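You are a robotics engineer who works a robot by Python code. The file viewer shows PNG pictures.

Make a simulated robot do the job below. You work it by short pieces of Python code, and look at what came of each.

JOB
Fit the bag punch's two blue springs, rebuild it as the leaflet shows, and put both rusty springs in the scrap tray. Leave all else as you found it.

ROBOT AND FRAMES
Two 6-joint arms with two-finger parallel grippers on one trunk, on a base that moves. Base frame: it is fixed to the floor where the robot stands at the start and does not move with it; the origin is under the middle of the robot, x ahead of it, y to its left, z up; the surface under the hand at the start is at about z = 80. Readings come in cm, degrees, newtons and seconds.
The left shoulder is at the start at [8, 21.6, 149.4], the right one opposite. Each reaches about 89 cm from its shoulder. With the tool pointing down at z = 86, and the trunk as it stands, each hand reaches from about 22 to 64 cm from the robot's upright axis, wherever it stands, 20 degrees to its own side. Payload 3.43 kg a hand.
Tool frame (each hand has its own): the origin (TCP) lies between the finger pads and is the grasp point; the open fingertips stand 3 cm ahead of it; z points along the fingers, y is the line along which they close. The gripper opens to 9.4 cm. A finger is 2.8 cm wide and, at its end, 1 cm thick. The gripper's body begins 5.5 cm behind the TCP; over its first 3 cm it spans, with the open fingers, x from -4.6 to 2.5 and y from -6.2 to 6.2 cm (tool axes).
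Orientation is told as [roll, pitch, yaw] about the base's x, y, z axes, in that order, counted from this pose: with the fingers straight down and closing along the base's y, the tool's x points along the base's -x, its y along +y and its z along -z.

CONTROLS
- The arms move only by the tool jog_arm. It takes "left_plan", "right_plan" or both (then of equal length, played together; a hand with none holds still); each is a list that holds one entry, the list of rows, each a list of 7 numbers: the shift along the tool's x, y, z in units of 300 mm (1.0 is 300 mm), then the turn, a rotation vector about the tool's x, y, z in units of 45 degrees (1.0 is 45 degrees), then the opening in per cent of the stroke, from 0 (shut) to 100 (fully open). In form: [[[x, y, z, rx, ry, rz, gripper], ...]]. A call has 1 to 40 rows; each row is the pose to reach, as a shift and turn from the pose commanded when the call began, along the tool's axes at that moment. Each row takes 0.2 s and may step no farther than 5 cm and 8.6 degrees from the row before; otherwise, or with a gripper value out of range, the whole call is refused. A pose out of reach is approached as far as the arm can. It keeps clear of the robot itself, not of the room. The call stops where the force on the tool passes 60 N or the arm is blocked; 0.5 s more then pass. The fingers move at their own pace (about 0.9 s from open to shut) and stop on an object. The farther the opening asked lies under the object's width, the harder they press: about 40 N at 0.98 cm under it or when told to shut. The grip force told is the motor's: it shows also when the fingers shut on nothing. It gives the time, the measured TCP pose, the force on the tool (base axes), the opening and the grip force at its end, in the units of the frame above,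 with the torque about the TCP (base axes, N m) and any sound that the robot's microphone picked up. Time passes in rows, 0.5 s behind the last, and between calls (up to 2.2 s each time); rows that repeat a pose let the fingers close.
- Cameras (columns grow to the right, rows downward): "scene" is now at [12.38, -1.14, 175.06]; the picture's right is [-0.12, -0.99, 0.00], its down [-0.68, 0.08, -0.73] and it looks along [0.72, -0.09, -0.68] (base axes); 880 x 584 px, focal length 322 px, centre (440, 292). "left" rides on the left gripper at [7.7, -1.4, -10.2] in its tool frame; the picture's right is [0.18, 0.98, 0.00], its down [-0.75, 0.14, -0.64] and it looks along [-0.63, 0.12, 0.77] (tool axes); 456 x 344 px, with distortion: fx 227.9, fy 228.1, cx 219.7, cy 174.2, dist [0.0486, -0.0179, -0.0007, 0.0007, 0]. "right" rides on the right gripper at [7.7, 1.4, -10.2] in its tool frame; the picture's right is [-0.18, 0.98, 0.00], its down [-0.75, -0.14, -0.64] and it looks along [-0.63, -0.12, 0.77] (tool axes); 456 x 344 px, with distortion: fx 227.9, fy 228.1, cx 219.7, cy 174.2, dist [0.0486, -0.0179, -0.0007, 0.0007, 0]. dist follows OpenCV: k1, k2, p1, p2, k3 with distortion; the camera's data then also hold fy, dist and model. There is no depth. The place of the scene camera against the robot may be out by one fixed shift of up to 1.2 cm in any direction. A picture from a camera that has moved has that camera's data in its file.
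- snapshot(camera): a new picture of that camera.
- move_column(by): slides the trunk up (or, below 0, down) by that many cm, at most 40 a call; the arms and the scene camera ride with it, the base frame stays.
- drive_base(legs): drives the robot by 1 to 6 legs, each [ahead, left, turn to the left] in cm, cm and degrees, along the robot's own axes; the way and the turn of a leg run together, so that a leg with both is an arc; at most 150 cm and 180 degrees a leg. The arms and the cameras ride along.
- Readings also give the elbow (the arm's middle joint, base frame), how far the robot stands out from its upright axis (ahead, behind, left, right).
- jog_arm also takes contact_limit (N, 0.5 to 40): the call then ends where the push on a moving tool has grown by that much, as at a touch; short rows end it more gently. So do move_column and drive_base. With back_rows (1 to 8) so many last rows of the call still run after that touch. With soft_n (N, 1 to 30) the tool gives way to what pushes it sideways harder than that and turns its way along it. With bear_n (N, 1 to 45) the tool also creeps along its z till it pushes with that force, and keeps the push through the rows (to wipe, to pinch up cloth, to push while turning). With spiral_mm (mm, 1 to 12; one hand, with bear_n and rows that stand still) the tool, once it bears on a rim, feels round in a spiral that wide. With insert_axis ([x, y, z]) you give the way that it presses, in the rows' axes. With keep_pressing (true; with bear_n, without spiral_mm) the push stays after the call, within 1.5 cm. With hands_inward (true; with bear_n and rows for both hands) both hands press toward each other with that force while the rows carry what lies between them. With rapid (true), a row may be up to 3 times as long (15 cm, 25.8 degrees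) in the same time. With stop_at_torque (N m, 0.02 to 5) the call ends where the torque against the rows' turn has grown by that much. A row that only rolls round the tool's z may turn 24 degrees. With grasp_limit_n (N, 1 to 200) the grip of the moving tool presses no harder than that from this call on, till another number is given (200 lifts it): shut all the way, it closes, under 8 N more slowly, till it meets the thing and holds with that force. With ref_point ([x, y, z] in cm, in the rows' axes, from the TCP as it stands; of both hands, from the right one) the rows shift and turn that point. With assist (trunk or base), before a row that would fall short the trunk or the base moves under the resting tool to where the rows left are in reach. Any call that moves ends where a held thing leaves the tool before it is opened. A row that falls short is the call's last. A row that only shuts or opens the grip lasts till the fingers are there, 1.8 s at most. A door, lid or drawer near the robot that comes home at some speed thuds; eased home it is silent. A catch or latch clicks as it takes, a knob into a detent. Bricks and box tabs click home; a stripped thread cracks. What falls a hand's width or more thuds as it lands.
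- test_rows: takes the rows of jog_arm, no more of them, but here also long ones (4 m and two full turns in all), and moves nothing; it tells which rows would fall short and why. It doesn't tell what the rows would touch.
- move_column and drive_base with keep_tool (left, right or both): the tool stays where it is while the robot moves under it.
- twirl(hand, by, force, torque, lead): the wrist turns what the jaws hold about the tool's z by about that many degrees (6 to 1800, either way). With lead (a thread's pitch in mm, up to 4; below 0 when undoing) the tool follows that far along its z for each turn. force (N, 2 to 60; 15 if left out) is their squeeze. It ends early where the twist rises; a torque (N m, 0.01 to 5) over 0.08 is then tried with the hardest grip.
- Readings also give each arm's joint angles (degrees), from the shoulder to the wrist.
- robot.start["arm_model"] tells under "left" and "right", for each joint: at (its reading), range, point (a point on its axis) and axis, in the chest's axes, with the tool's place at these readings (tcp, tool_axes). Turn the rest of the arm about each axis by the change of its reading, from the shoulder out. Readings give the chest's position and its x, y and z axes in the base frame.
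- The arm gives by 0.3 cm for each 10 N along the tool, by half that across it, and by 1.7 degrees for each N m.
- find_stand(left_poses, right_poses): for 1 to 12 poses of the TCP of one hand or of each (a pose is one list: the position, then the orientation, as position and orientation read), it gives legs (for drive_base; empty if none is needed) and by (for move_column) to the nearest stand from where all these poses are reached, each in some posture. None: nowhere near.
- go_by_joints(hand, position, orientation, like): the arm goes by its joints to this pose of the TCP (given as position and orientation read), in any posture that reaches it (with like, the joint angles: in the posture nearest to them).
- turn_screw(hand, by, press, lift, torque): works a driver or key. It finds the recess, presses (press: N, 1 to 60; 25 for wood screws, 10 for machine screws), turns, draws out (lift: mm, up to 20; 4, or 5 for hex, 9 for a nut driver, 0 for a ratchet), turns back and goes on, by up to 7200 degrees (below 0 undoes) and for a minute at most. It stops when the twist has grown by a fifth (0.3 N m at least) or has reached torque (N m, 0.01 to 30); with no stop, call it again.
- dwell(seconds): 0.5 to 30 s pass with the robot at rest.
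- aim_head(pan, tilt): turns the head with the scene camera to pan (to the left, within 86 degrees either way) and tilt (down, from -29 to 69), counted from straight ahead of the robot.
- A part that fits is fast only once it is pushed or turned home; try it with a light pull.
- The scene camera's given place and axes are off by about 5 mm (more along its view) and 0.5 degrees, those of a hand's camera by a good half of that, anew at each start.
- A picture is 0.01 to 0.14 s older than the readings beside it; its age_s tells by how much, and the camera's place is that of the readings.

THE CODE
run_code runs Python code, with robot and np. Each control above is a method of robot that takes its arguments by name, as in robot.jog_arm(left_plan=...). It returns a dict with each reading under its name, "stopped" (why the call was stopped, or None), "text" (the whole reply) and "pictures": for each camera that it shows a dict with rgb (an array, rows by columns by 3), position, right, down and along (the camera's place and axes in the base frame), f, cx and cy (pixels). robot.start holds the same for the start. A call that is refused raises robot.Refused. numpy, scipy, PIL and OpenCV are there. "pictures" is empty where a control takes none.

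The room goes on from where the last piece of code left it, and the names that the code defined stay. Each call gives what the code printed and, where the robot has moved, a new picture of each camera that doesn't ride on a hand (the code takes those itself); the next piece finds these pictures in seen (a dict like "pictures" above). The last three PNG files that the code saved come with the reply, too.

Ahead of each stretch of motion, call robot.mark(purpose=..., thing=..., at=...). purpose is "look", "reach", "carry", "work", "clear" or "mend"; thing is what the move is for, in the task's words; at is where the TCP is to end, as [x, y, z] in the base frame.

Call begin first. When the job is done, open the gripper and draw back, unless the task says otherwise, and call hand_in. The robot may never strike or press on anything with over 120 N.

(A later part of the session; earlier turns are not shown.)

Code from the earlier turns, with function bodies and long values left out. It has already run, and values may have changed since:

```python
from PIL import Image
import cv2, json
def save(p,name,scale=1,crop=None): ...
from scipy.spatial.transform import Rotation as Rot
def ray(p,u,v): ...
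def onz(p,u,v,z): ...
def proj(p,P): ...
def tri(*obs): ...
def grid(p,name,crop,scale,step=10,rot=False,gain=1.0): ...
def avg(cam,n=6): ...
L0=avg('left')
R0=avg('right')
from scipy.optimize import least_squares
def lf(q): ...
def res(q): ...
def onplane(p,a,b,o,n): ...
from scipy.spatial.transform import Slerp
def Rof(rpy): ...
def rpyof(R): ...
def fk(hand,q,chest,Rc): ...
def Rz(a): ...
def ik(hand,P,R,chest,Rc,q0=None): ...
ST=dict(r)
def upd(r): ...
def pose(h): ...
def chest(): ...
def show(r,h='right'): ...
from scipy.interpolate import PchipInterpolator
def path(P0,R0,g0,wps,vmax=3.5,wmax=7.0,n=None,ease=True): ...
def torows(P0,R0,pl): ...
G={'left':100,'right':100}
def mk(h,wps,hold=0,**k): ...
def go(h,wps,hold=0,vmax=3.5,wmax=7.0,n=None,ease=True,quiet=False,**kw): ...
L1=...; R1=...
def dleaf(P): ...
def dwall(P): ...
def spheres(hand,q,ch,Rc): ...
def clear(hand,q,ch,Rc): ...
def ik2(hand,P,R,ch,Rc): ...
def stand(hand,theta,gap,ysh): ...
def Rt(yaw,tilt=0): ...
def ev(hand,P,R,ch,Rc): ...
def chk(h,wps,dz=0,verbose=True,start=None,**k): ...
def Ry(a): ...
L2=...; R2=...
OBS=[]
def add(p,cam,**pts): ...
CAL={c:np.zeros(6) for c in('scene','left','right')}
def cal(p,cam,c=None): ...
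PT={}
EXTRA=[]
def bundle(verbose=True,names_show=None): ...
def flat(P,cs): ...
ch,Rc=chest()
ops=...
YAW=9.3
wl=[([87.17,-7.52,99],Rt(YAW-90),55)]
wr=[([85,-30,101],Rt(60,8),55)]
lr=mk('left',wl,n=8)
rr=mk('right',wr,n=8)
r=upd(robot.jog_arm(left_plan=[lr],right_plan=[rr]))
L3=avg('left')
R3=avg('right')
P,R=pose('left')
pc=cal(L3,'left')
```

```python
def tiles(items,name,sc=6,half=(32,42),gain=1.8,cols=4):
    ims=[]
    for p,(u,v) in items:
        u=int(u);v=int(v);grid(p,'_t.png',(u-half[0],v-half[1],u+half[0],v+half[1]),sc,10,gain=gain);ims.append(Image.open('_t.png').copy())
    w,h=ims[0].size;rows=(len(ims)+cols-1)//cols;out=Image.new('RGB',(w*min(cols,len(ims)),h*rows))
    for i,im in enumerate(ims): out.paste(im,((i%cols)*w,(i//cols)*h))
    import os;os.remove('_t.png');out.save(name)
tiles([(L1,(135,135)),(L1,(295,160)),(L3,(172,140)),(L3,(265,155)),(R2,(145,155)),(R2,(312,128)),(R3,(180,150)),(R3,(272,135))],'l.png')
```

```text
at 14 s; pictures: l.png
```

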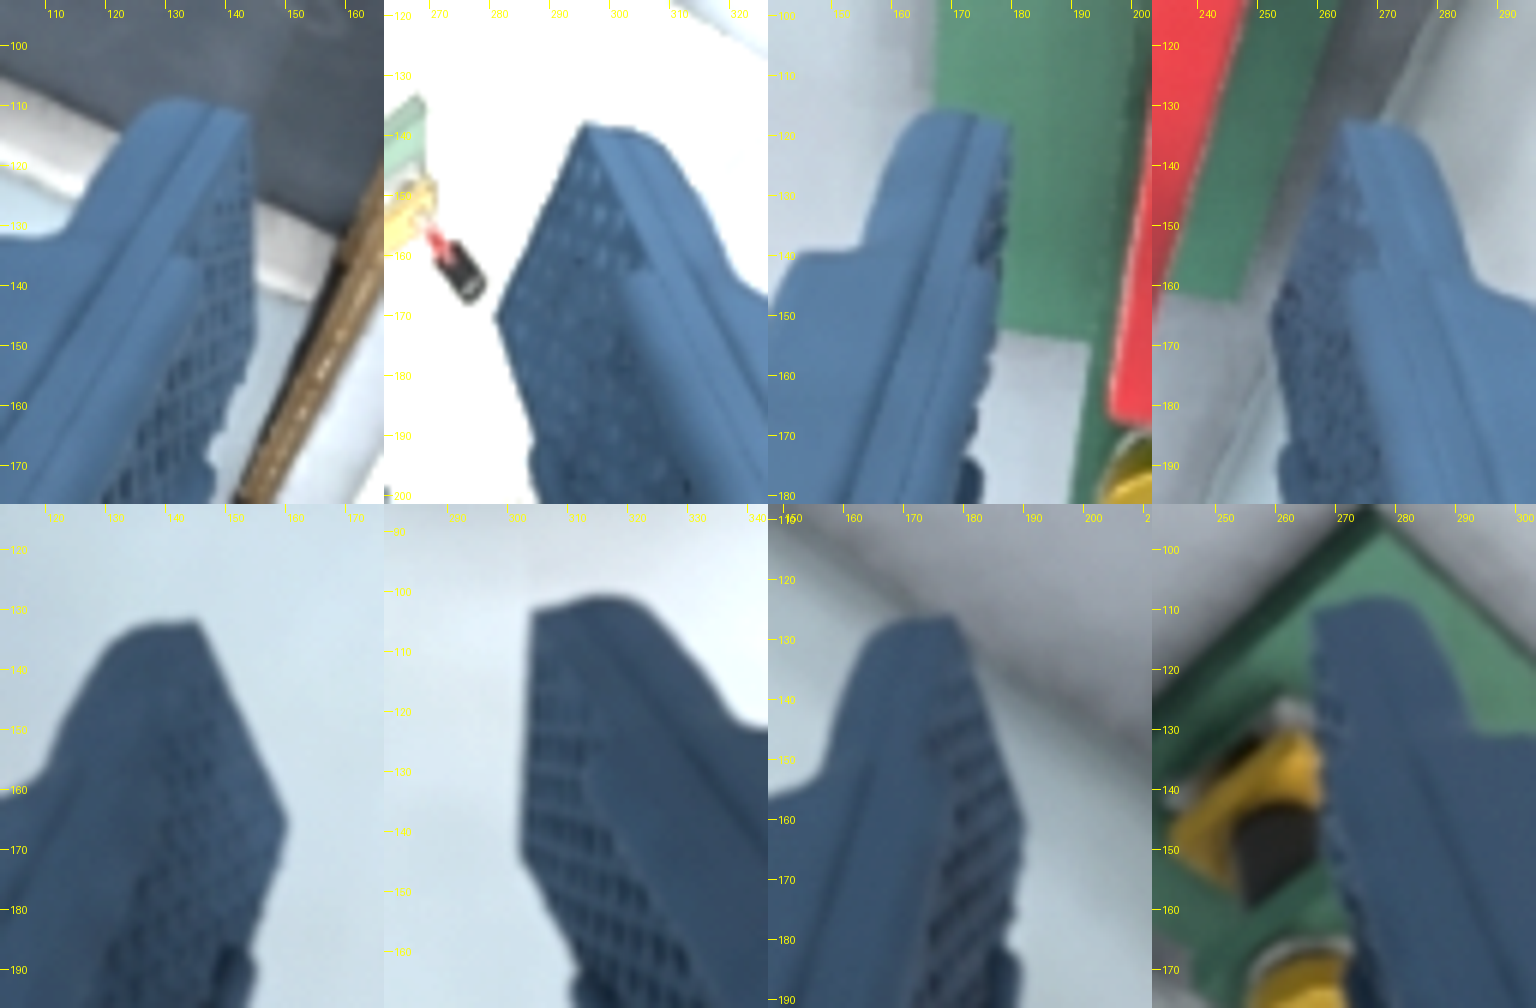

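```python
NOM={}
for h,p in(('left',L3),('right',R3)):
    P,R=pose(h);q={k:v for k,v in p.items() if k!='rgb'}
    q['position']=R.T@(p['position']-P)
    for k in('right','down','along'): q[k]=R.T@p[k]
    NOM[h]=q;print(h,q['position'].round(3).tolist(),q['along'].round(4).tolist(),q['right'].round(4).tolist())
FING=[('left',9.4,1,-1,144.2,111.5),('left',9.4,-1,-1,145.3,150),('left',9.4,1,1,295.8,137.7),('left',9.4,-1,1,281,170.3),('left',5.18,1,-1,180.3,117.8),('left',5.18,1,1,263.8,132.3),('left',5.18,-1,1,251.8,165.5),
('right',9.4,1,-1,145.7,131.7),('right',9.4,-1,-1,160.8,166),('right',9.4,1,1,303.8,102.8),('right',9.4,-1,1,302,144),('right',5.2,1,-1,178.3,125.8),('right',5.2,-1,-1,190.5,161),('right',5.2,1,1,265.7,109.2)]
FP=np.array([1.2,0.0,3.0])
def bundle(verbose=True,names_show=None):
    global FP
    names=sorted({o[2] for o in OBS if sum(1 for x in OBS if x[2]==o[2])>1})
    x0=[CAL[c] for c in CAL]+[PT[n] if n in PT else tri(*[(o[0],o[3],o[4]) for o in OBS if o[2]==n])[0] for n in names]+[FP]
    ob=[o for o in OBS if o[2] in names]
    def e(x):
        cs={c:x[6*i:6*i+6] for i,c in enumerate(CAL)};P={n:x[18+3*i:21+3*i] for i,n in enumerate(names)};cache={};out=[]
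        for p,cam,k,u,v in ob:
            if id(p) not in cache: cache[id(p)]=cal(p,cam,cs[cam])
            out+=list((proj(cache[id(p)],P[k])[0]-(u,v))/(0.5 if k.startswith(('post','pin','c_')) else 1.0))
        a,dl,zc=x[-3:];nc={h:cal(NOM[h],h,cs[h]) for h in NOM}
        for h,w,sx,sy,u,v in FING: out+=list((proj(nc[h],[sx*a,sy*(w/2+dl),zc])[0]-(u,v))/0.6)
        out+=[dl/.05,(zc-3)/.08]
        for c in CAL: out+=list(cs[c]/(np.array([.7,.7,.9,.5,.5,.5]) if c=='scene' else np.array([.25,.25,.3,.3,.3,.3])))
        for f in EXTRA: out+=list(f(P,cs))
        return np.array(out)
    f=least_squares(e,np.concatenate(x0),loss='soft_l1',f_scale=2)
    for i,c in enumerate(CAL): CAL[c]=f.x[6*i:6*i+6]
    for i,n in enumerate(names): PT[n]=f.x[18+3*i:21+3*i]
    FP=f.x[-3:]
    if verbose:
        print(CAL,FP,'finger res',(f.fun[2*len(ob):2*len(ob)+2*len(FING)]*.6).round(1))
        for n in names:
            if names_show is None or n in names_show: print(n,PT[n],[(o[1][0],*(f.fun[2*i:2*i+2]*(0.5 if n.startswith(('post','pin','c_')) else 1.0)).round(1).tolist()) for i,o in enumerate(ob) if o[2]==n])
add(L3,'left',postR=(207.6,186.5),pFL=(214,47.8),pBL=(264,57),pFR=(195.7,168),pBR=(231,172),bBR=(246.5,163))
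add(R3,'right',postR=(268,181.4),bFR=(278.5,96.5),bBR=(219.5,149.5),bFL=(359.7,171))
bundle()
d=PT['postL']-PT['postR'];print(np.linalg.norm(d),np.degrees(np.arctan2(-d[0],d[1])))
pcn=np.mean([PT[k] for k in('pFL','pFR','pBL','pBR')],0);print('pad centre',pcn,'post mid',(PT['postL']+PT['postR'])/2)
d=PT['pFL']+PT['pBL']-PT['pFR']-PT['pBR'];print(np.degrees(np.arctan2(-d[0],d[1])))
```

```text
left [7.726, -1.444, -10.084] [-0.6318, 0.118, 0.766] [0.1837, 0.9829, 0.0002]
right [7.758, 1.44, -10.22] [-0.6328, -0.1171, 0.7653] [-0.1822, 0.9833, -0.0002]
{'scene': array([-0.02,  0.5 , -0.31, -0.19,  0.26, -0.11]), 'left': array([ 0.06, -0.37,  0.06, -0.05, -0.04, -0.08]), 'right': array([-0.4 , -0.05,  0.74,  0.31,  0.19,  0.1 ])} [1.37 0.04 2.93] finger res [ 0.   0.   0.1 -0.3  0.1 -0.2 -0.4 -0.1 -0.   0.1  0.2 -0.1  0.2  0.4
 -0.3 -0.8  0.1 -0.3  0.   0.5 -0.5  0.   0.1 -0.4 -0.1  0.2  0.5  0.9]
bBR [ 95.17 -17.82  81.82] [('l', -0.7, -0.1), ('r', -0.1, 0.1), ('l', -0.0, -0.0), ('r', -0.2, 0.5)]
bFL [79.81  2.68 81.83] [('s', -0.1, -0.2), ('r', 0.1, -0.3), ('r', -0.3, -0.1)]
bFR [ 83.39 -19.76  81.83] [('l', -0.3, 0.1), ('s', 0.4, 0.2), ('r', 0.8, -0.0), ('r', -0.4, -0.1)]
leafTR [ 64.96 -22.8  106.32] [('s', -0.0, -0.0), ('r', -0.1, -0.2), ('s', -0.3, -0.6)]
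pBL [88.31 -2.47 93.02] [('l', -0.5, -0.1), ('r', -0.2, 0.6), ('s', -0.2, -0.2), ('l', -0.0, -0.0)]
pBR [ 89.82 -11.83  93.02] [('l', -0.3, -0.4), ('r', -0.6, 0.1), ('s', -0.4, 0.1), ('r', 0.7, 0.1), ('l', -0.0, 0.4)]
pFL [85.2  -3.04 93.03] [('l', 0.2, 0.3), ('r', -0.3, 0.2), ('r', 0.9, -0.5), ('l', -0.1, -0.0)]
pFR [ 86.68 -12.36  93.04] [('l', 0.2, -0.2), ('r', -0.6, -0.1), ('l', -0.2, -0.3)]
pbFL [85.14 -2.98 91.11] [('r', -0.1, -0.1), ('s', 0.1, -0.2), ('r', 0.2, -0.1)]
postL [86.07  1.17 90.95] [('r', -0.3, -0.1), ('s', -0.1, 0.3), ('r', 0.4, 0.0), ('s', 0.1, -0.1)]
postR [ 88.91 -16.08  90.95] [('l', 0.3, 0.1), ('r', -0.2, -0.3), ('s', -0.0, 0.4), ('r', 0.7, -0.2), ('s', 0.1, -0.2), ('l', 0.0, 0.2), ('r', -0.0, 0.1)]
tFL [83.8   2.21 89.33] [('r', -0.4, -0.4), ('r', 0.5, 0.5)]
tbFL [83.77  2.14 88.53] [('r', -0.2, -0.2), ('r', 0.2, 0.2)]
trayBL [ 78.82 -28.46  82.39] [('r', -0.5, -0.1), ('r', 0.5, 0.1)]
17.47513016586477 9.362596152034987
pad centre [87.5  -7.42 93.03] post mid [87.49 -7.45 90.95]
9.11201103622729
at 14 s; pictures: none, as the robot has not moved
```

```python
for nm,p,P,o_ in(('L0',L0,[46.08,16.15,103.11],[0,0,0]),('L1',L1,[45.55,17.17,101.85],[-.1,.2,-64.9]),('L2',L2,[86.98,-5.94,115.12],[5.4,-.6,-82.2]),('L3',L3,[87.14,-7.59,98.94],[.3,.1,-80.8]),
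  ('R0',R0,[55.2,-26.32,103.01],[-.1,.1,0]),('R1',R1,[66.99,-29,116],[.1,-18.1,11.9]),('R2',R2,[81.31,-30.97,117.11],[-.1,-22,21.8]),('R3',R3,[84.95,-29.92,100.89],[-.2,-8.1,59.9])):
    R=Rof(o_);print(nm,(R.T@(p['position']-P)).round(2).tolist(),(R.T@p['along']).round(4).tolist(),(R.T@p['right']).round(4).tolist())
print(robot.snapshot(camera='left')['text'])
```

```text
L0 [7.63, -1.37, -9.94] [-0.6319, 0.1176, 0.7661] [0.1831, 0.9831, 0.0001]
L1 [7.69, -1.35, -10.03] [-0.632, 0.1167, 0.7661] [0.1846, 0.9827, 0.0027]
L2 [7.87, -1.54, -10.24] [-0.6298, 0.1183, 0.7678] [0.1845, 0.9829, -0.0001]
L3 [7.73, -1.44, -10.08] [-0.6318, 0.118, 0.766] [0.1837, 0.9829, 0.0002]
R0 [7.8, 1.36, -10.15] [-0.6319, -0.1176, 0.766] [-0.1839, 0.9829, -0.0008]
R1 [7.61, 1.31, -10.25] [-0.6304, -0.1196, 0.767] [-0.1852, 0.9827, 0.001]
R2 [7.6, 1.49, -10.17] [-0.6325, -0.1183, 0.7654] [-0.1838, 0.983, -0.0]
R3 [7.76, 1.44, -10.22] [-0.6328, -0.1171, 0.7653] [-0.1822, 0.9833, -0.0002]
taken
at 14 s; pictures: none, as the robot has not moved
```

```python
for h,s in(('left',-1),('right',1)):
    NOM[h]['position']=np.array([7.71,s*1.41,-10.16]);NOM[h]['along']=np.array([-.6319,-s*.1176,.7661]);NOM[h]['right']=np.array([-s*.1831,.9831,0]);NOM[h]['down']=np.cross(NOM[h]['along'],NOM[h]['right'])
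def meas(h): return np.array(ST[h+'_position'],float),Rof(ST[h+'_orientation'])
CMD={h:[*meas(h),1] for h in('left','right')}
def pose(h): return CMD[h][0].copy(),CMD[h][1].copy()
def fuse(h,reset=False):
    P,R=meas(h)
    if reset: CMD[h]=[P,R,1];return
    p,r,n=CMD[h];n=min(n+1,6)
    CMD[h]=[p+(P-p)/n,Rot.from_rotvec(Rot.from_matrix(R@r.T).as_rotvec()/n).as_matrix()@r,n]
def run(plans,free=True,quiet=False,**kw):
    r=upd(robot.jog_arm(**{h+'_plan':[rows] for h,rows in plans.items()},**kw))
    for h,rows in plans.items():
        G[h]=rows[-1][6];P,R,n=CMD[h];x=np.array(rows[-1])
        CMD[h]=[P+R@x[:3]*30,R@Rot.from_rotvec(x[3:6]*45,degrees=True).as_matrix(),n]
        dev=meas(h)[0]-CMD[h][0]
        if r['stopped'] or 'bear_n' in kw or 'soft_n' in kw or np.linalg.norm(dev)>.6: fuse(h,True)
        elif free and np.linalg.norm(r[h+'_ft_force'])<3: fuse(h)
        if not quiet: show(r,h);print('    dev',dev.round(2))
    return r
def show(r,h='right'):
    print(h[0],'t',r['time_s'],'stop',r['stopped'],'| pos',r[h+'_position'],'ori',r[h+'_orientation'],'F',r[h+'_ft_force'],'T',r[h+'_torque'],'w',r[h+'_grip_width'],'ff',r[h+'_finger_force'],'elbow',r[h+'_joint angles'][3],'J7',r[h+'_joint angles'][6])
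    known=('time_s','left_','right_','trunk travel','robot x','stands out','chest ','head pan','left joints allow','right joints allow')
    ex=[l for l in r['text'].split('\n') if not l.startswith(known)]
    if ex: print('   >>',ex)
def go(h,wps,hold=0,vmax=3.5,wmax=7.0,n=None,ease=True,quiet=False,free=True,**kw):
    return run({h:mk(h,wps,hold,vmax=vmax,wmax=wmax,n=n,ease=ease)},free,quiet,**kw)
def grip(h,g,hold=1,**kw):
    return run({h:[[0,0,0,0,0,0,float(g)]]*(1+hold)},free=False,**kw)
def column(by,**kw):
    r=upd(robot.move_column(by=by,**kw))
    for h in CMD:
        if kw.get('keep_tool') not in(h,'both'): CMD[h][0]=CMD[h][0]+[0,0,by]
        print(h,'dev',(meas(h)[0]-CMD[h][0]).round(2));CMD[h][2]=min(CMD[h][2],2);fuse(h,bool(r['stopped']))
    print('column',r['stopped'],r['chest position']);return r
def snap(h,n=5):
    p=avg(h,n);P,R=pose(h);p['tcp']=P;p['R']=R;p['meas']=meas(h);p['rawpos']=np.array(p['position'])
    Pm,Rm=meas(h);Pe=(P+Pm)/2 if np.linalg.norm(ST[h+'_ft_force'])<3 else Pm
    p['position']=(np.array(p['position'])+2*(Pe+R@NOM[h]['position']))/3
    return p
bundle(False);print(PT['postL'],PT['postR'],np.mean([PT[k] for k in('pFL','pFR','pBL','pBR')],0))
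MID=(PT['postL']+PT['postR'])/2
robot.mark(purpose='reach',thing='red pad',at=[MID[0],MID[1],94.5])
r=go('left',[([MID[0],MID[1],94.5],Rt(YAW-90),46)],n=5)
L4=snap('left')
grid(L4,'l.png',(100,20,360,260),4,20,gain=1.2)
```

```text
[86.02  1.21 90.93] [ 88.88 -16.03  90.92] [87.46 -7.39 93.  ]
l t 15.8 stop None | pos [87.58, -7.38, 94.55] ori [-0.3, 0.0, -80.8] F [0.5, 0.6, 0.4] T [0.0, 0.0, -0.04] w 4.29 ff 0.1 elbow 37.1 J7 -68.2
    dev [0.13 0.03 0.05]
at 16 s; pictures: scene, l.png
```

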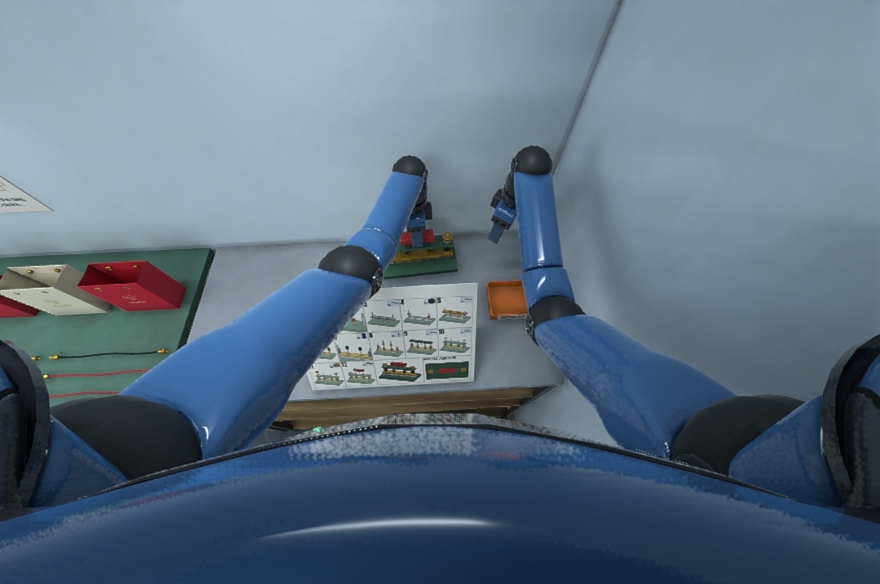

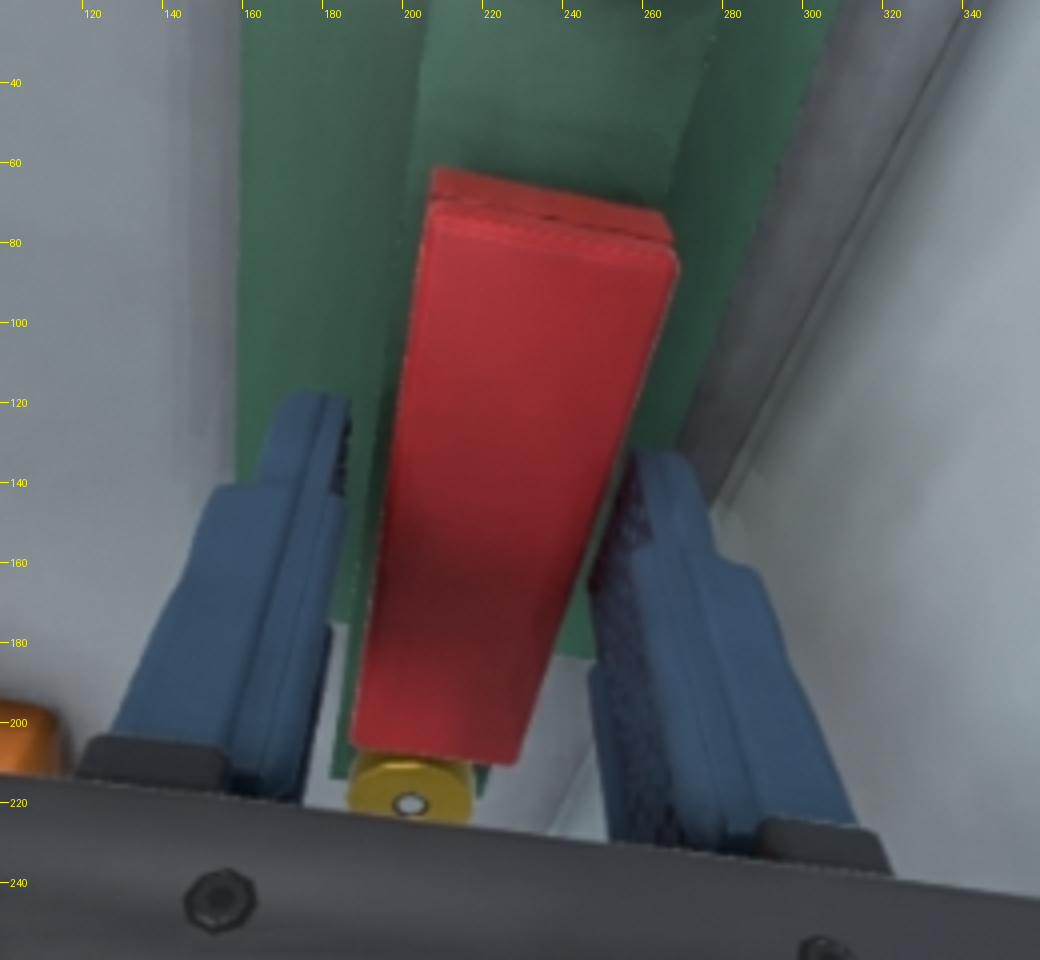

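```python
def tcam(h): return cal(NOM[h],h)
def intool(h,u,v,z): return onz(tcam(h),u,v,z)
c=np.array([intool('left',u,v,1.5) for u,v in[(206.3,73),(269.8,85.3),(187,206),(228.5,211)]]);print(c,c.mean(0))
print('post',intool('left',202,220.3,94.52-90.93))
```

```text
[[ 4.6  -1.45  1.5 ]
 [ 4.61  1.65  1.5 ]
 [-4.8  -1.49  1.5 ]
 [-4.78  1.61  1.5 ]] [-0.09  0.08  1.5 ]
post [-8.85  0.04  3.59]
at 16 s; pictures: none, as the robot has not moved
```

```python
r=grip('left',0)
PADG=pose('left');L5=snap('left');R5=snap('right')
robot.mark(purpose='work',thing='red pad off the punch stems',at=[MID[0],MID[1],97.5])
P,R=pose('left')
r=go('left',[(P+[0,0,2.5],None,None)],n=8,ease=False,contact_limit=14)
L6=snap('left');R6=snap('right')
Image.fromarray(np.hstack([np.vstack([L5['rgb'],L6['rgb']]),np.vstack([R5['rgb'],R6['rgb']])])).resize((1368,1032),Image.BICUBIC).save('l.png')
```

```text
l t 17.7 stop None | pos [87.56, -7.38, 94.59] ori [0.1, 0.0, -80.9] F [0.4, 0.6, -0.7] T [0.01, 0.02, -0.03] w 3.11 ff 40.0 elbow 38.6 J7 -68.2
    dev [0.04 0.02 0.06]
l t 19.8 stop None | pos [87.41, -7.37, 96.91] ori [0.1, 0.1, -80.9] F [-1.5, 0.8, -1.4] T [-0.03, 0.01, 0.0] w 3.11 ff 39.8 elbow 45.4 J7 -68.1
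    dev [-0.11  0.03 -0.12]
at 20 s; pictures: scene, l.png
```

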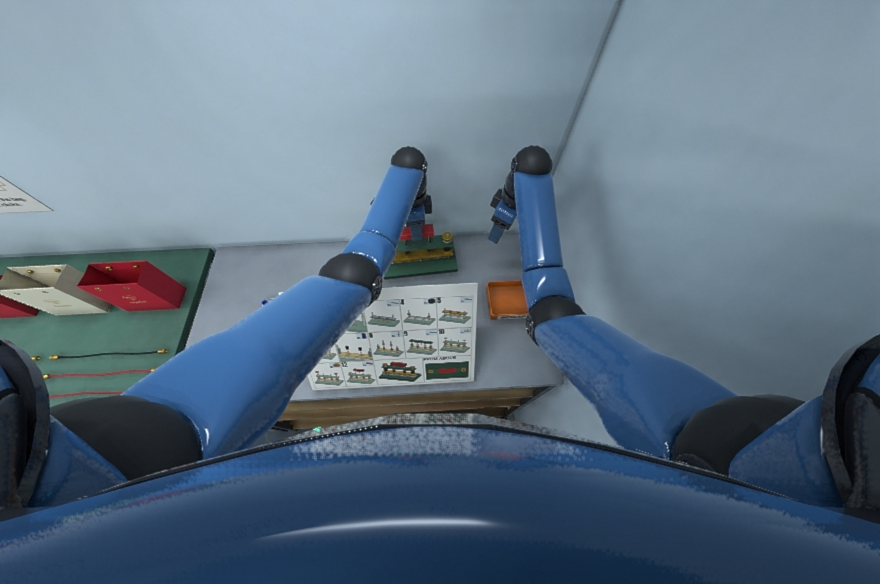

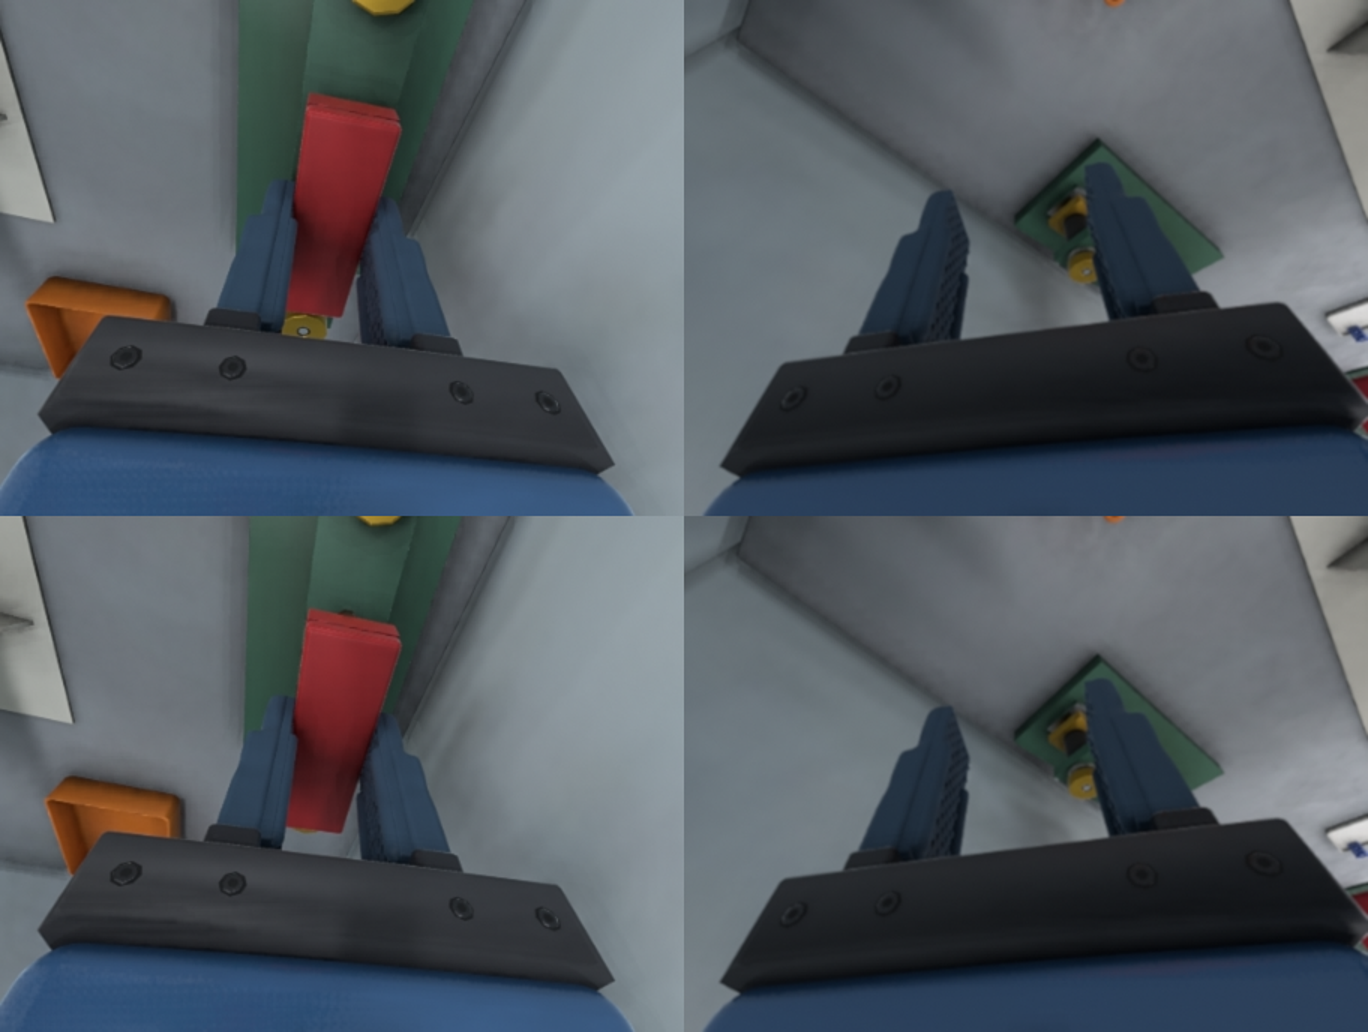

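```python
print(np.abs(R5['rgb'].astype(int)-R6['rgb']).max(2)[80:190,210:370].max(),cv2.phaseCorrelate(cv2.cvtColor(R5['rgb'],7)[85:160,215:262].astype(np.float32),cv2.cvtColor(R6['rgb'],7)[85:160,215:262].astype(np.float32)))
S4=avg('scene');grid(S4,'s.png',(150,220,470,410),4,20,gain=1.2)
grid(R6,'r.png',(400,170,456,260),8,10)
sc=cal(S4,'scene')
print(onz(sc,265,302,83),onz(cal(R6,'right'),428,209,82),onz(sc,215,249,80.7),onz(sc,187,347,80.7))
```

```text
16 ((-0.011000942596325558, 0.47556846790875085), 0.9790463248888651)
[69.45 35.31 83.  ] [72.54 25.25 82.  ] [88.68 58.12 80.7 ] [56.19 54.08 80.7 ]
at 20 s; pictures: s.png, r.png
```

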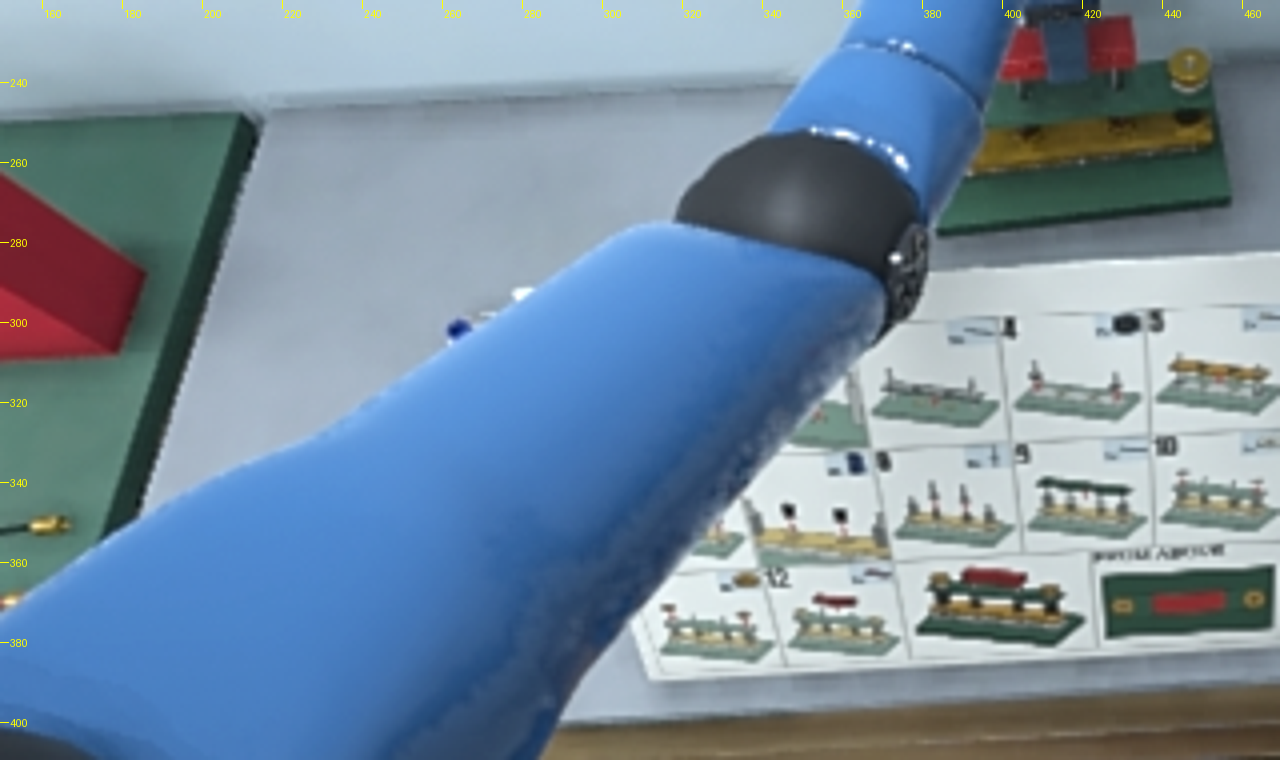

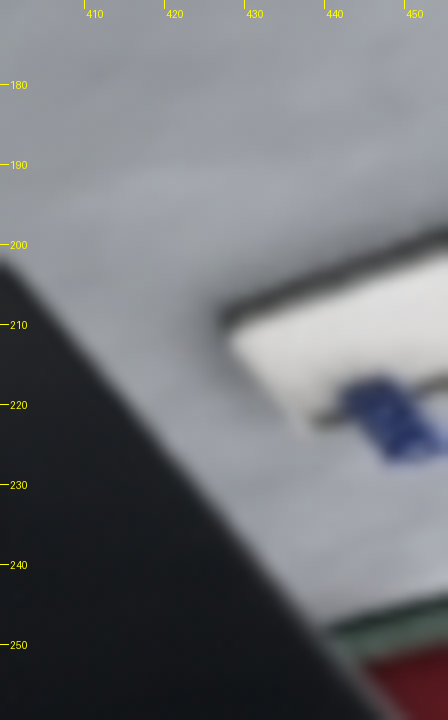

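```python
P,R=pose('left')
w=[(P+[0,0,2.5],None,None),([84,14,100.5],Rt(-65),None),([73,36,99],Rt(-45),None),([61,46,91],Rt(-30),None),([60,46.5,86.5],Rt(-30),None)]
o_=chk('left',w,vmax=4.2);print(o_[:,1].round(1))
if o_[:,0].max()<.05 and o_[:,1].min()>2.5:
    robot.mark(purpose='carry',thing='red pad to the table',at=[60,46.5,84.2])
    r=go('left',w,vmax=4.2)
    L7=snap('left');S5=avg('scene');grid(L7,'l.png',(0,0,456,344),2.5,20);grid(S5,'s.png',(240,215,480,340),5,20,gain=1.2)
```

```text
left rows 19 maxerr 0.00 leaf 3.5@9 wall 3.1 elbow 50..74 J6min -106 J7 -82..-66 end leaf 13.4
[ 7.1  6.9  6.1  5.3  4.7  4.4  4.1  3.9  3.6  3.5  4.2  5.4  7.   8.9
 10.9 12.5 13.3 13.4 13.4]
Traceback (most recent call last):
  File "code29", line 7, in <module>
    r=go('left',w,vmax=4.2)
  File "code25", line 28, in go
    return run({h:mk(h,wps,hold,vmax=vmax,wmax=wmax,n=n,ease=ease)},free,quiet,**kw)
  File "code25", line 13, in run
    r=upd(robot.jog_arm(**{h+'_plan':[rows] for h,rows in plans.items()},**kw))
          ~~~~~~~~~~~~~^^^^^^^^^^^^^^^^^^^^^^^^^^^^^^^^^^^^^^^^^^^^^^^^^^^^^^^
Refused: row 5 steps farther than a row can; nothing moved
at 20 s; pictures: scene
```

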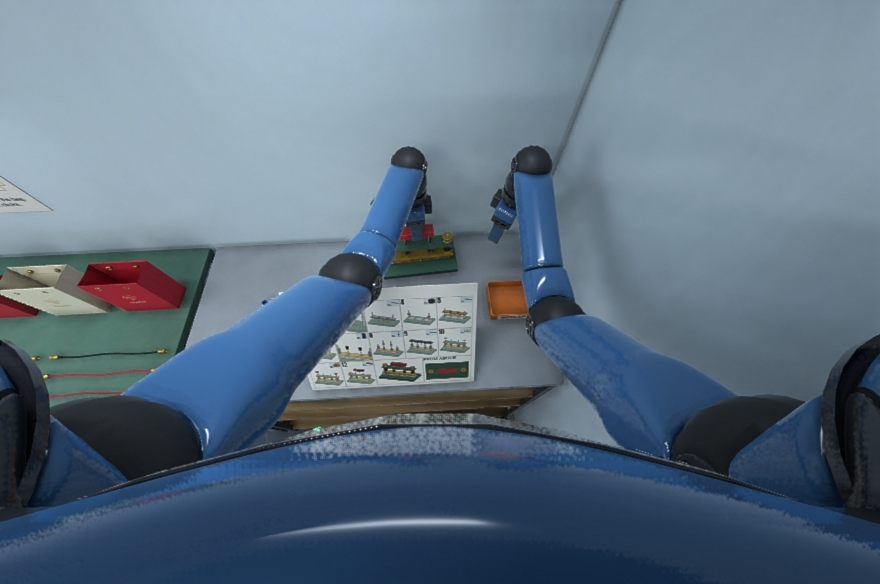

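```python
def path(P0,R0,g0,wps,vmax=3.5,wmax=7.0,n=None,ease=True):
    Ps=[np.array(P0,float)];Rs=[R0];gs=[g0];vs=[]
    for wp in wps:
        p,R,g=wp[:3];vs.append(wp[3] if len(wp)>3 else vmax)
        Ps.append(Ps[-1] if p is None else np.array(p,float));Rs.append(Rs[-1] if R is None else R);gs.append(gs[-1] if g is None else g)
    an=[np.degrees(Rot.from_matrix(Rs[i+1]@Rs[i].T).magnitude()) for i in range(len(Ps)-1)]
    d=[max(np.linalg.norm(Ps[i+1]-Ps[i])/vmax,an[i]/wmax,1e-3) for i in range(len(Ps)-1)]
    s=np.r_[0,np.cumsum(d)]
    fp=PchipInterpolator(s,np.array(Ps));sl=Slerp(s,Rot.from_matrix(np.array(Rs)))
    sd=np.concatenate([np.linspace(s[i],s[i+1],60,endpoint=False) for i in range(len(d))]+[s[-1:]]);seg=np.repeat(np.arange(len(d)),60)
    c=np.maximum(np.maximum(np.linalg.norm(np.diff(fp(sd),axis=0),axis=1)/np.array(vs)[seg],np.array(an)[seg]/60/wmax),1e-5)
    C=np.r_[0,np.cumsum(c)];T=C[-1]
    if n is None: n=max(int(np.ceil(T+(1.4 if ease else 0))),2)
    w=np.ones(n)
    if ease and n>=5: w[0]=.55;w[-1]=.35;w[-2]=.7
    ss=np.minimum(np.interp(np.cumsum(w)/w.sum()*T,C,sd),s[-1])
    return [(fp(x),sl(x).as_matrix(),float(np.interp(x,s,gs))) for x in ss]
w=[(P+[0,0,2.5],None,None,2),([84,14,100.5],Rt(-65),None),([73,36,99],Rt(-45),None),([61,46,91],Rt(-30),None),([60,46.5,86.5],Rt(-30),None,3)]
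o_=chk('left',w,vmax=4.2)
if o_[:,0].max()<.05 and o_[:,1].min()>2.5:
    robot.mark(purpose='carry',thing='red pad to the table',at=[60,46.5,84.2])
    r=go('left',w,vmax=4.2)
    L7=snap('left');S5=avg('scene');grid(L7,'l.png',(0,0,456,344),2.5,20);grid(S5,'s.png',(240,215,480,340),5,20,gain=1.2)
```

```text
left rows 20 maxerr 0.00 leaf 3.5@9 wall 3.1 elbow 47..74 J6min -106 J7 -82..-66 end leaf 13.4
l t 24.2 stop None | pos [59.69, 46.51, 86.42] ori [-0.3, 0.2, -29.8] F [0.0, -0.3, -0.6] T [0.02, -0.02, -0.02] w 3.11 ff 39.8 elbow 58.8 J7 -82.2
    dev [-0.31  0.01 -0.08]
at 24 s; pictures: scene, l.png, s.png
```

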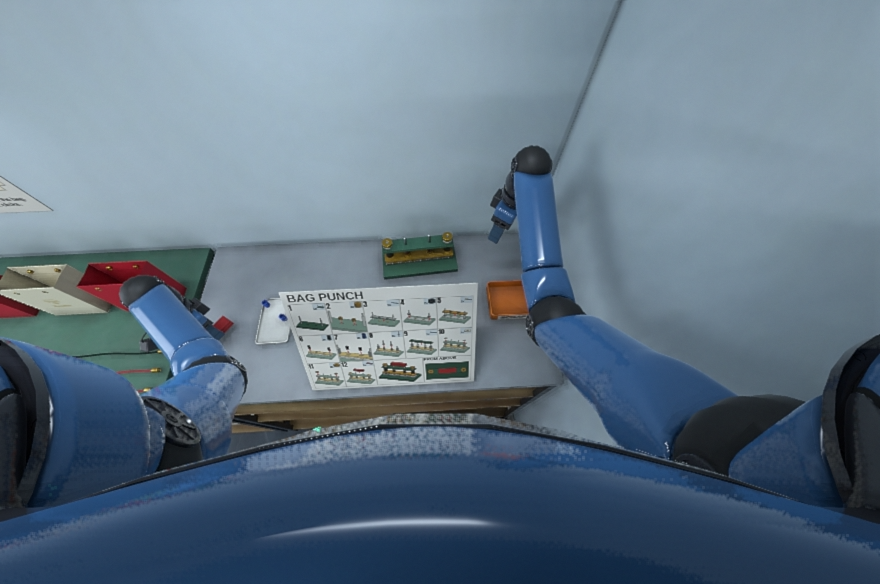

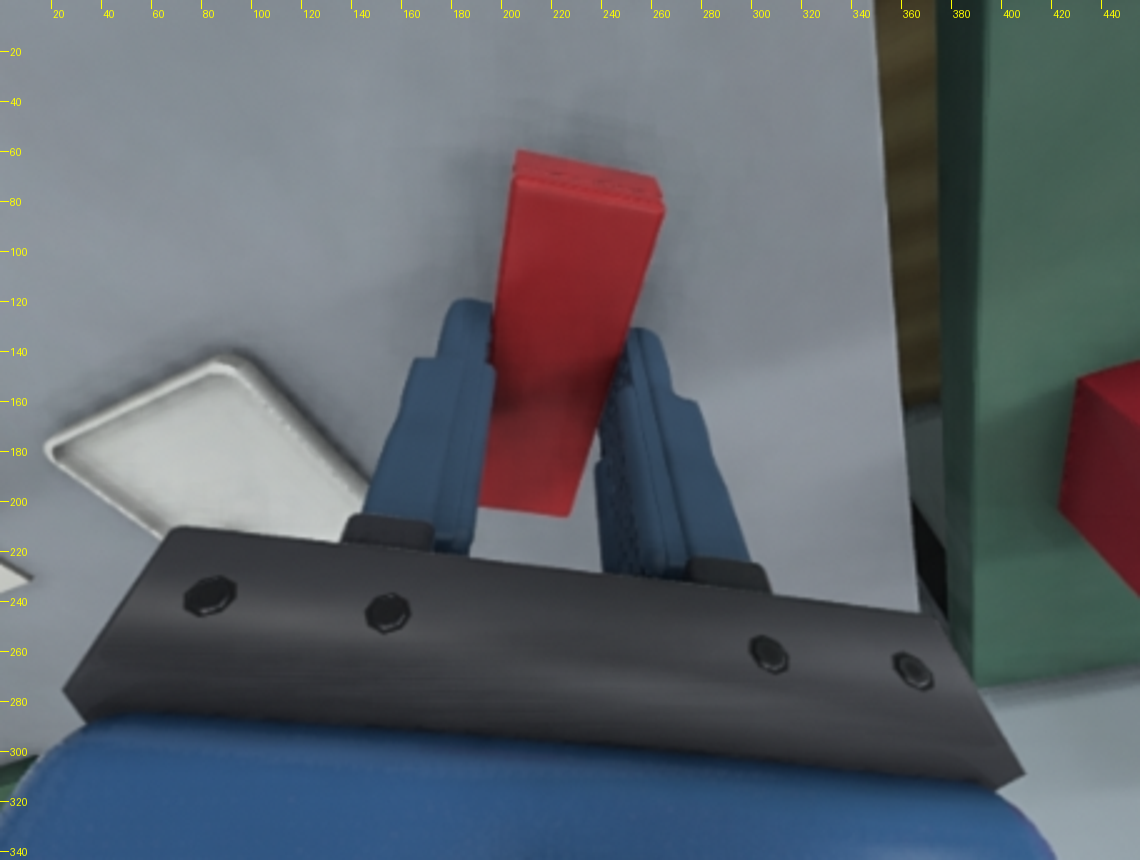

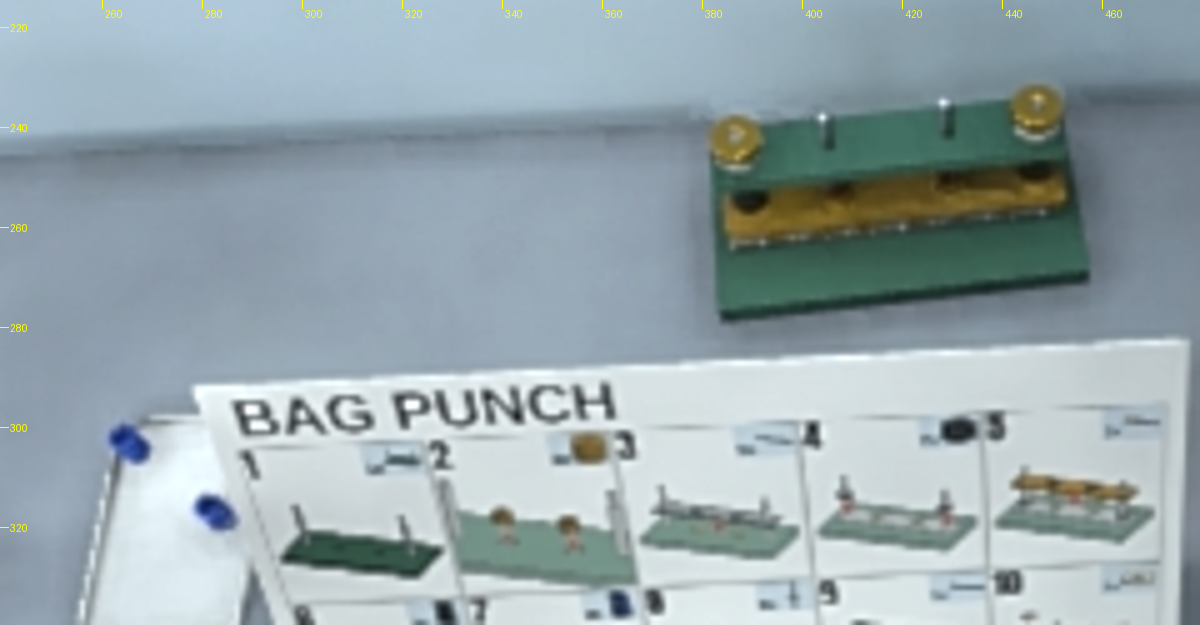

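```python
_run=run
def run(plans,free=True,quiet=False,**kw):
    for h,rows in plans.items():
        if np.linalg.norm(rows[-1][:3])*30>15: CMD[h][2]=min(CMD[h][2],1)
    return _run(plans,free,quiet,**kw)
CMD['left'][0]=(CMD['left'][0]+meas('left')[0])/2
def touch(h,dz,lim=4,step=.25,**kw):
    P,R=pose(h);n=max(2,int(np.ceil(abs(dz)/step)))
    return go(h,[(P+[0,0,dz],None,None)],n=n,ease=False,contact_limit=lim,**kw)
r=touch('left',-3.0,4,.3)
L8=snap('left');grid(L8,'l.png',(160,40,300,230),5,10,gain=1.2)
```

```text
l t 26.8 stop stopped in row 10 (left hand): the force on the tool changed by as much as was asked; the commanded pose now lies on the row's line, as far along as the tool got | pos [59.82, 46.45, 83.85] ori [-0.3, 0.2, -29.9] F [1.5, -0.1, -0.6] T [-0.03, 0.02, 0.02] w 3.11 ff 39.4 elbow 52.2 J7 -82.1
   >> ["stopped in row 10 (left hand): the force on the tool changed by as much as was asked; the commanded pose now lies on the row's line, as far along as the tool got"]
    dev [ 0.01 -0.06  0.4 ]
at 27 s; pictures: scene, l.png
```

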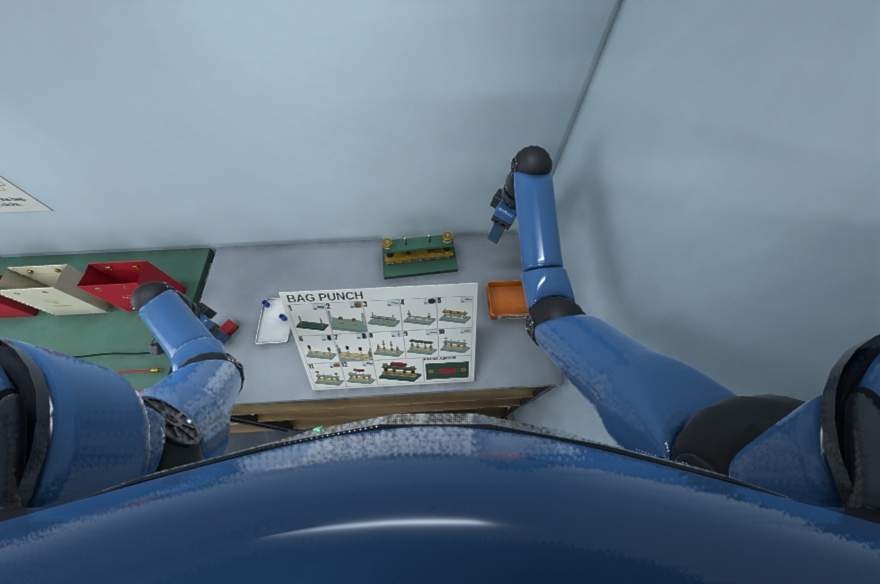

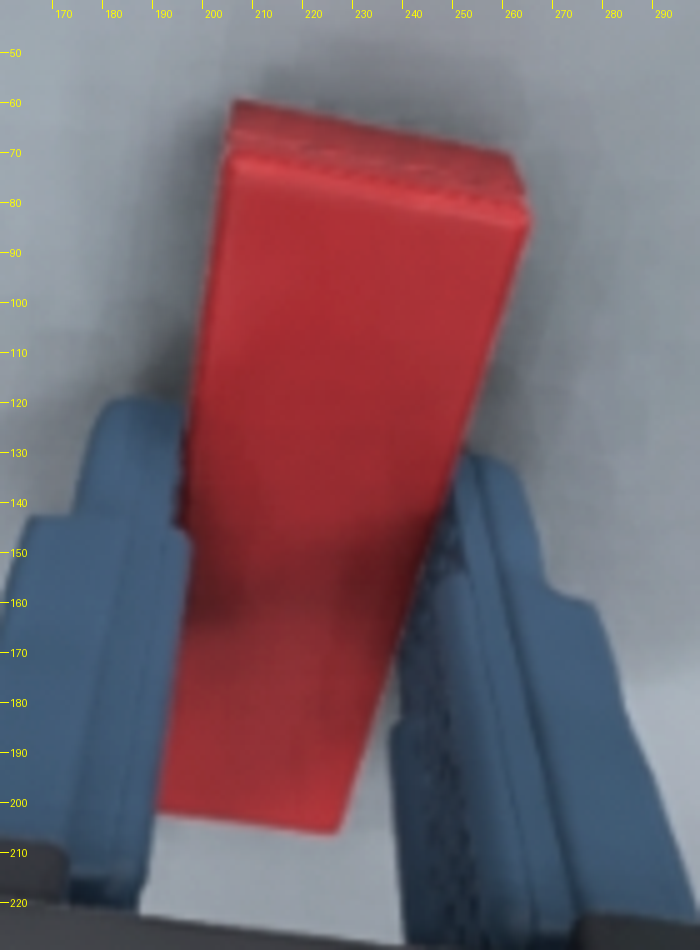

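```python
def run(plans,free=True,quiet=False,**kw):
    r=upd(robot.jog_arm(**{h+'_plan':[rows] for h,rows in plans.items()},**kw))
    for h,rows in plans.items():
        G[h]=rows[-1][6];P,R,n=CMD[h];X=np.array(rows);x=X[-1];Pm,Rm=meas(h)
        if np.linalg.norm(x[:3])*30>15: n=min(n,1)
        if r['stopped']:
            Z=np.vstack([np.zeros(7),X]);t=np.linspace(0,len(X),len(X)*50+1);D=np.array([np.interp(t,np.arange(len(Z)),Z[:,i]) for i in range(7)]).T
            m=np.r_[R.T@(Pm-P)/30,Rot.from_matrix(R.T@Rm).as_rotvec(degrees=True)/45]
            x=D[np.argmin(np.linalg.norm((D[:,:6]-m)*[30,30,30,9,9,9],axis=1))]
        CMD[h]=[P+R@x[:3]*30,R@Rot.from_rotvec(x[3:6]*45,degrees=True).as_matrix(),n]
        dev=Pm-CMD[h][0];da=np.degrees(Rot.from_matrix(Rm@CMD[h][1].T).magnitude())
        if 'bear_n' in kw or 'soft_n' in kw or np.linalg.norm(dev)>.7 or da>2: fuse(h,True)
        elif free and np.linalg.norm(r[h+'_ft_force'])<3: fuse(h)
        if not quiet: show(r,h);print('    dev',dev.round(2),round(da,1),'cmd',CMD[h][0])
    return r
def show(r,h='right'):
    print(h[0],'t',r['time_s'],'STOP' if r['stopped'] else 'ok','| pos',r[h+'_position'],'ori',r[h+'_orientation'],'F',r[h+'_ft_force'],'T',r[h+'_torque'],'w',r[h+'_grip_width'],'ff',r[h+'_finger_force'],'elbow',r[h+'_joint angles'][3],'J7',r[h+'_joint angles'][6])
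    known=('time_s','left_','right_','trunk travel','robot x','stands out','chest ','head pan','left joints allow','right joints allow')
    ex=[l for l in r['text'].split('\n') if not l.startswith(known)]
    if ex: print('   >>',ex)
PARK={'pad':pose('left')}
robot.mark(purpose='clear',thing='red pad',at=[60,46.5,90])
r=grip('left',48,hold=0);L9=snap('left')
P,R=pose('left');NL=PT['postL'].copy();NR=PT['postR'].copy()
w=[(P+[0,0,4],None,None,2.5),([63,44,94],Rt(-25),None),([73,35,99.5],Rt(-15),None),([83,14,100.5],Rt(0),None),([NL[0],NL[1],97],Rt(YAW),50)]
o_=chk('left',w,vmax=4.2)
if o_[:,0].max()<.05 and o_[:,1].min()>2.5:
    robot.mark(purpose='reach',thing='left brass nut',at=[NL[0],NL[1],93])
    r=go('left',w,vmax=4.2)
    L10=snap('left');grid(L10,'l.png',(0,0,456,260),3,20,gain=1.3)
```

```text
l t 27.3 ok | pos [59.81, 46.32, 83.89] ori [-0.3, 0.2, -29.9] F [0.8, 0.2, -0.4] T [0.02, 0.03, 0.0] w 4.54 ff 0.0 elbow 52.2 J7 -82.1
    dev [-0.01 -0.13  0.04] 0.0 cmd [59.82 46.45 83.85]
left rows 18 maxerr 0.00 leaf 3.3@10 wall 5.4 elbow 55..76 J6min -108 J7 -82..13 end leaf 4.0
l t 31.9 ok | pos [85.97, 1.11, 97.1] ori [0.2, -0.1, 9.1] F [-0.3, 0.4, -0.3] T [-0.01, -0.01, 0.02] w 4.68 ff 0.1 elbow 57.5 J7 13.8
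    dev [-0.05 -0.1   0.1 ] 0.3 cmd [86.    1.16 97.05]
at 32 s; pictures: scene, l.png
```

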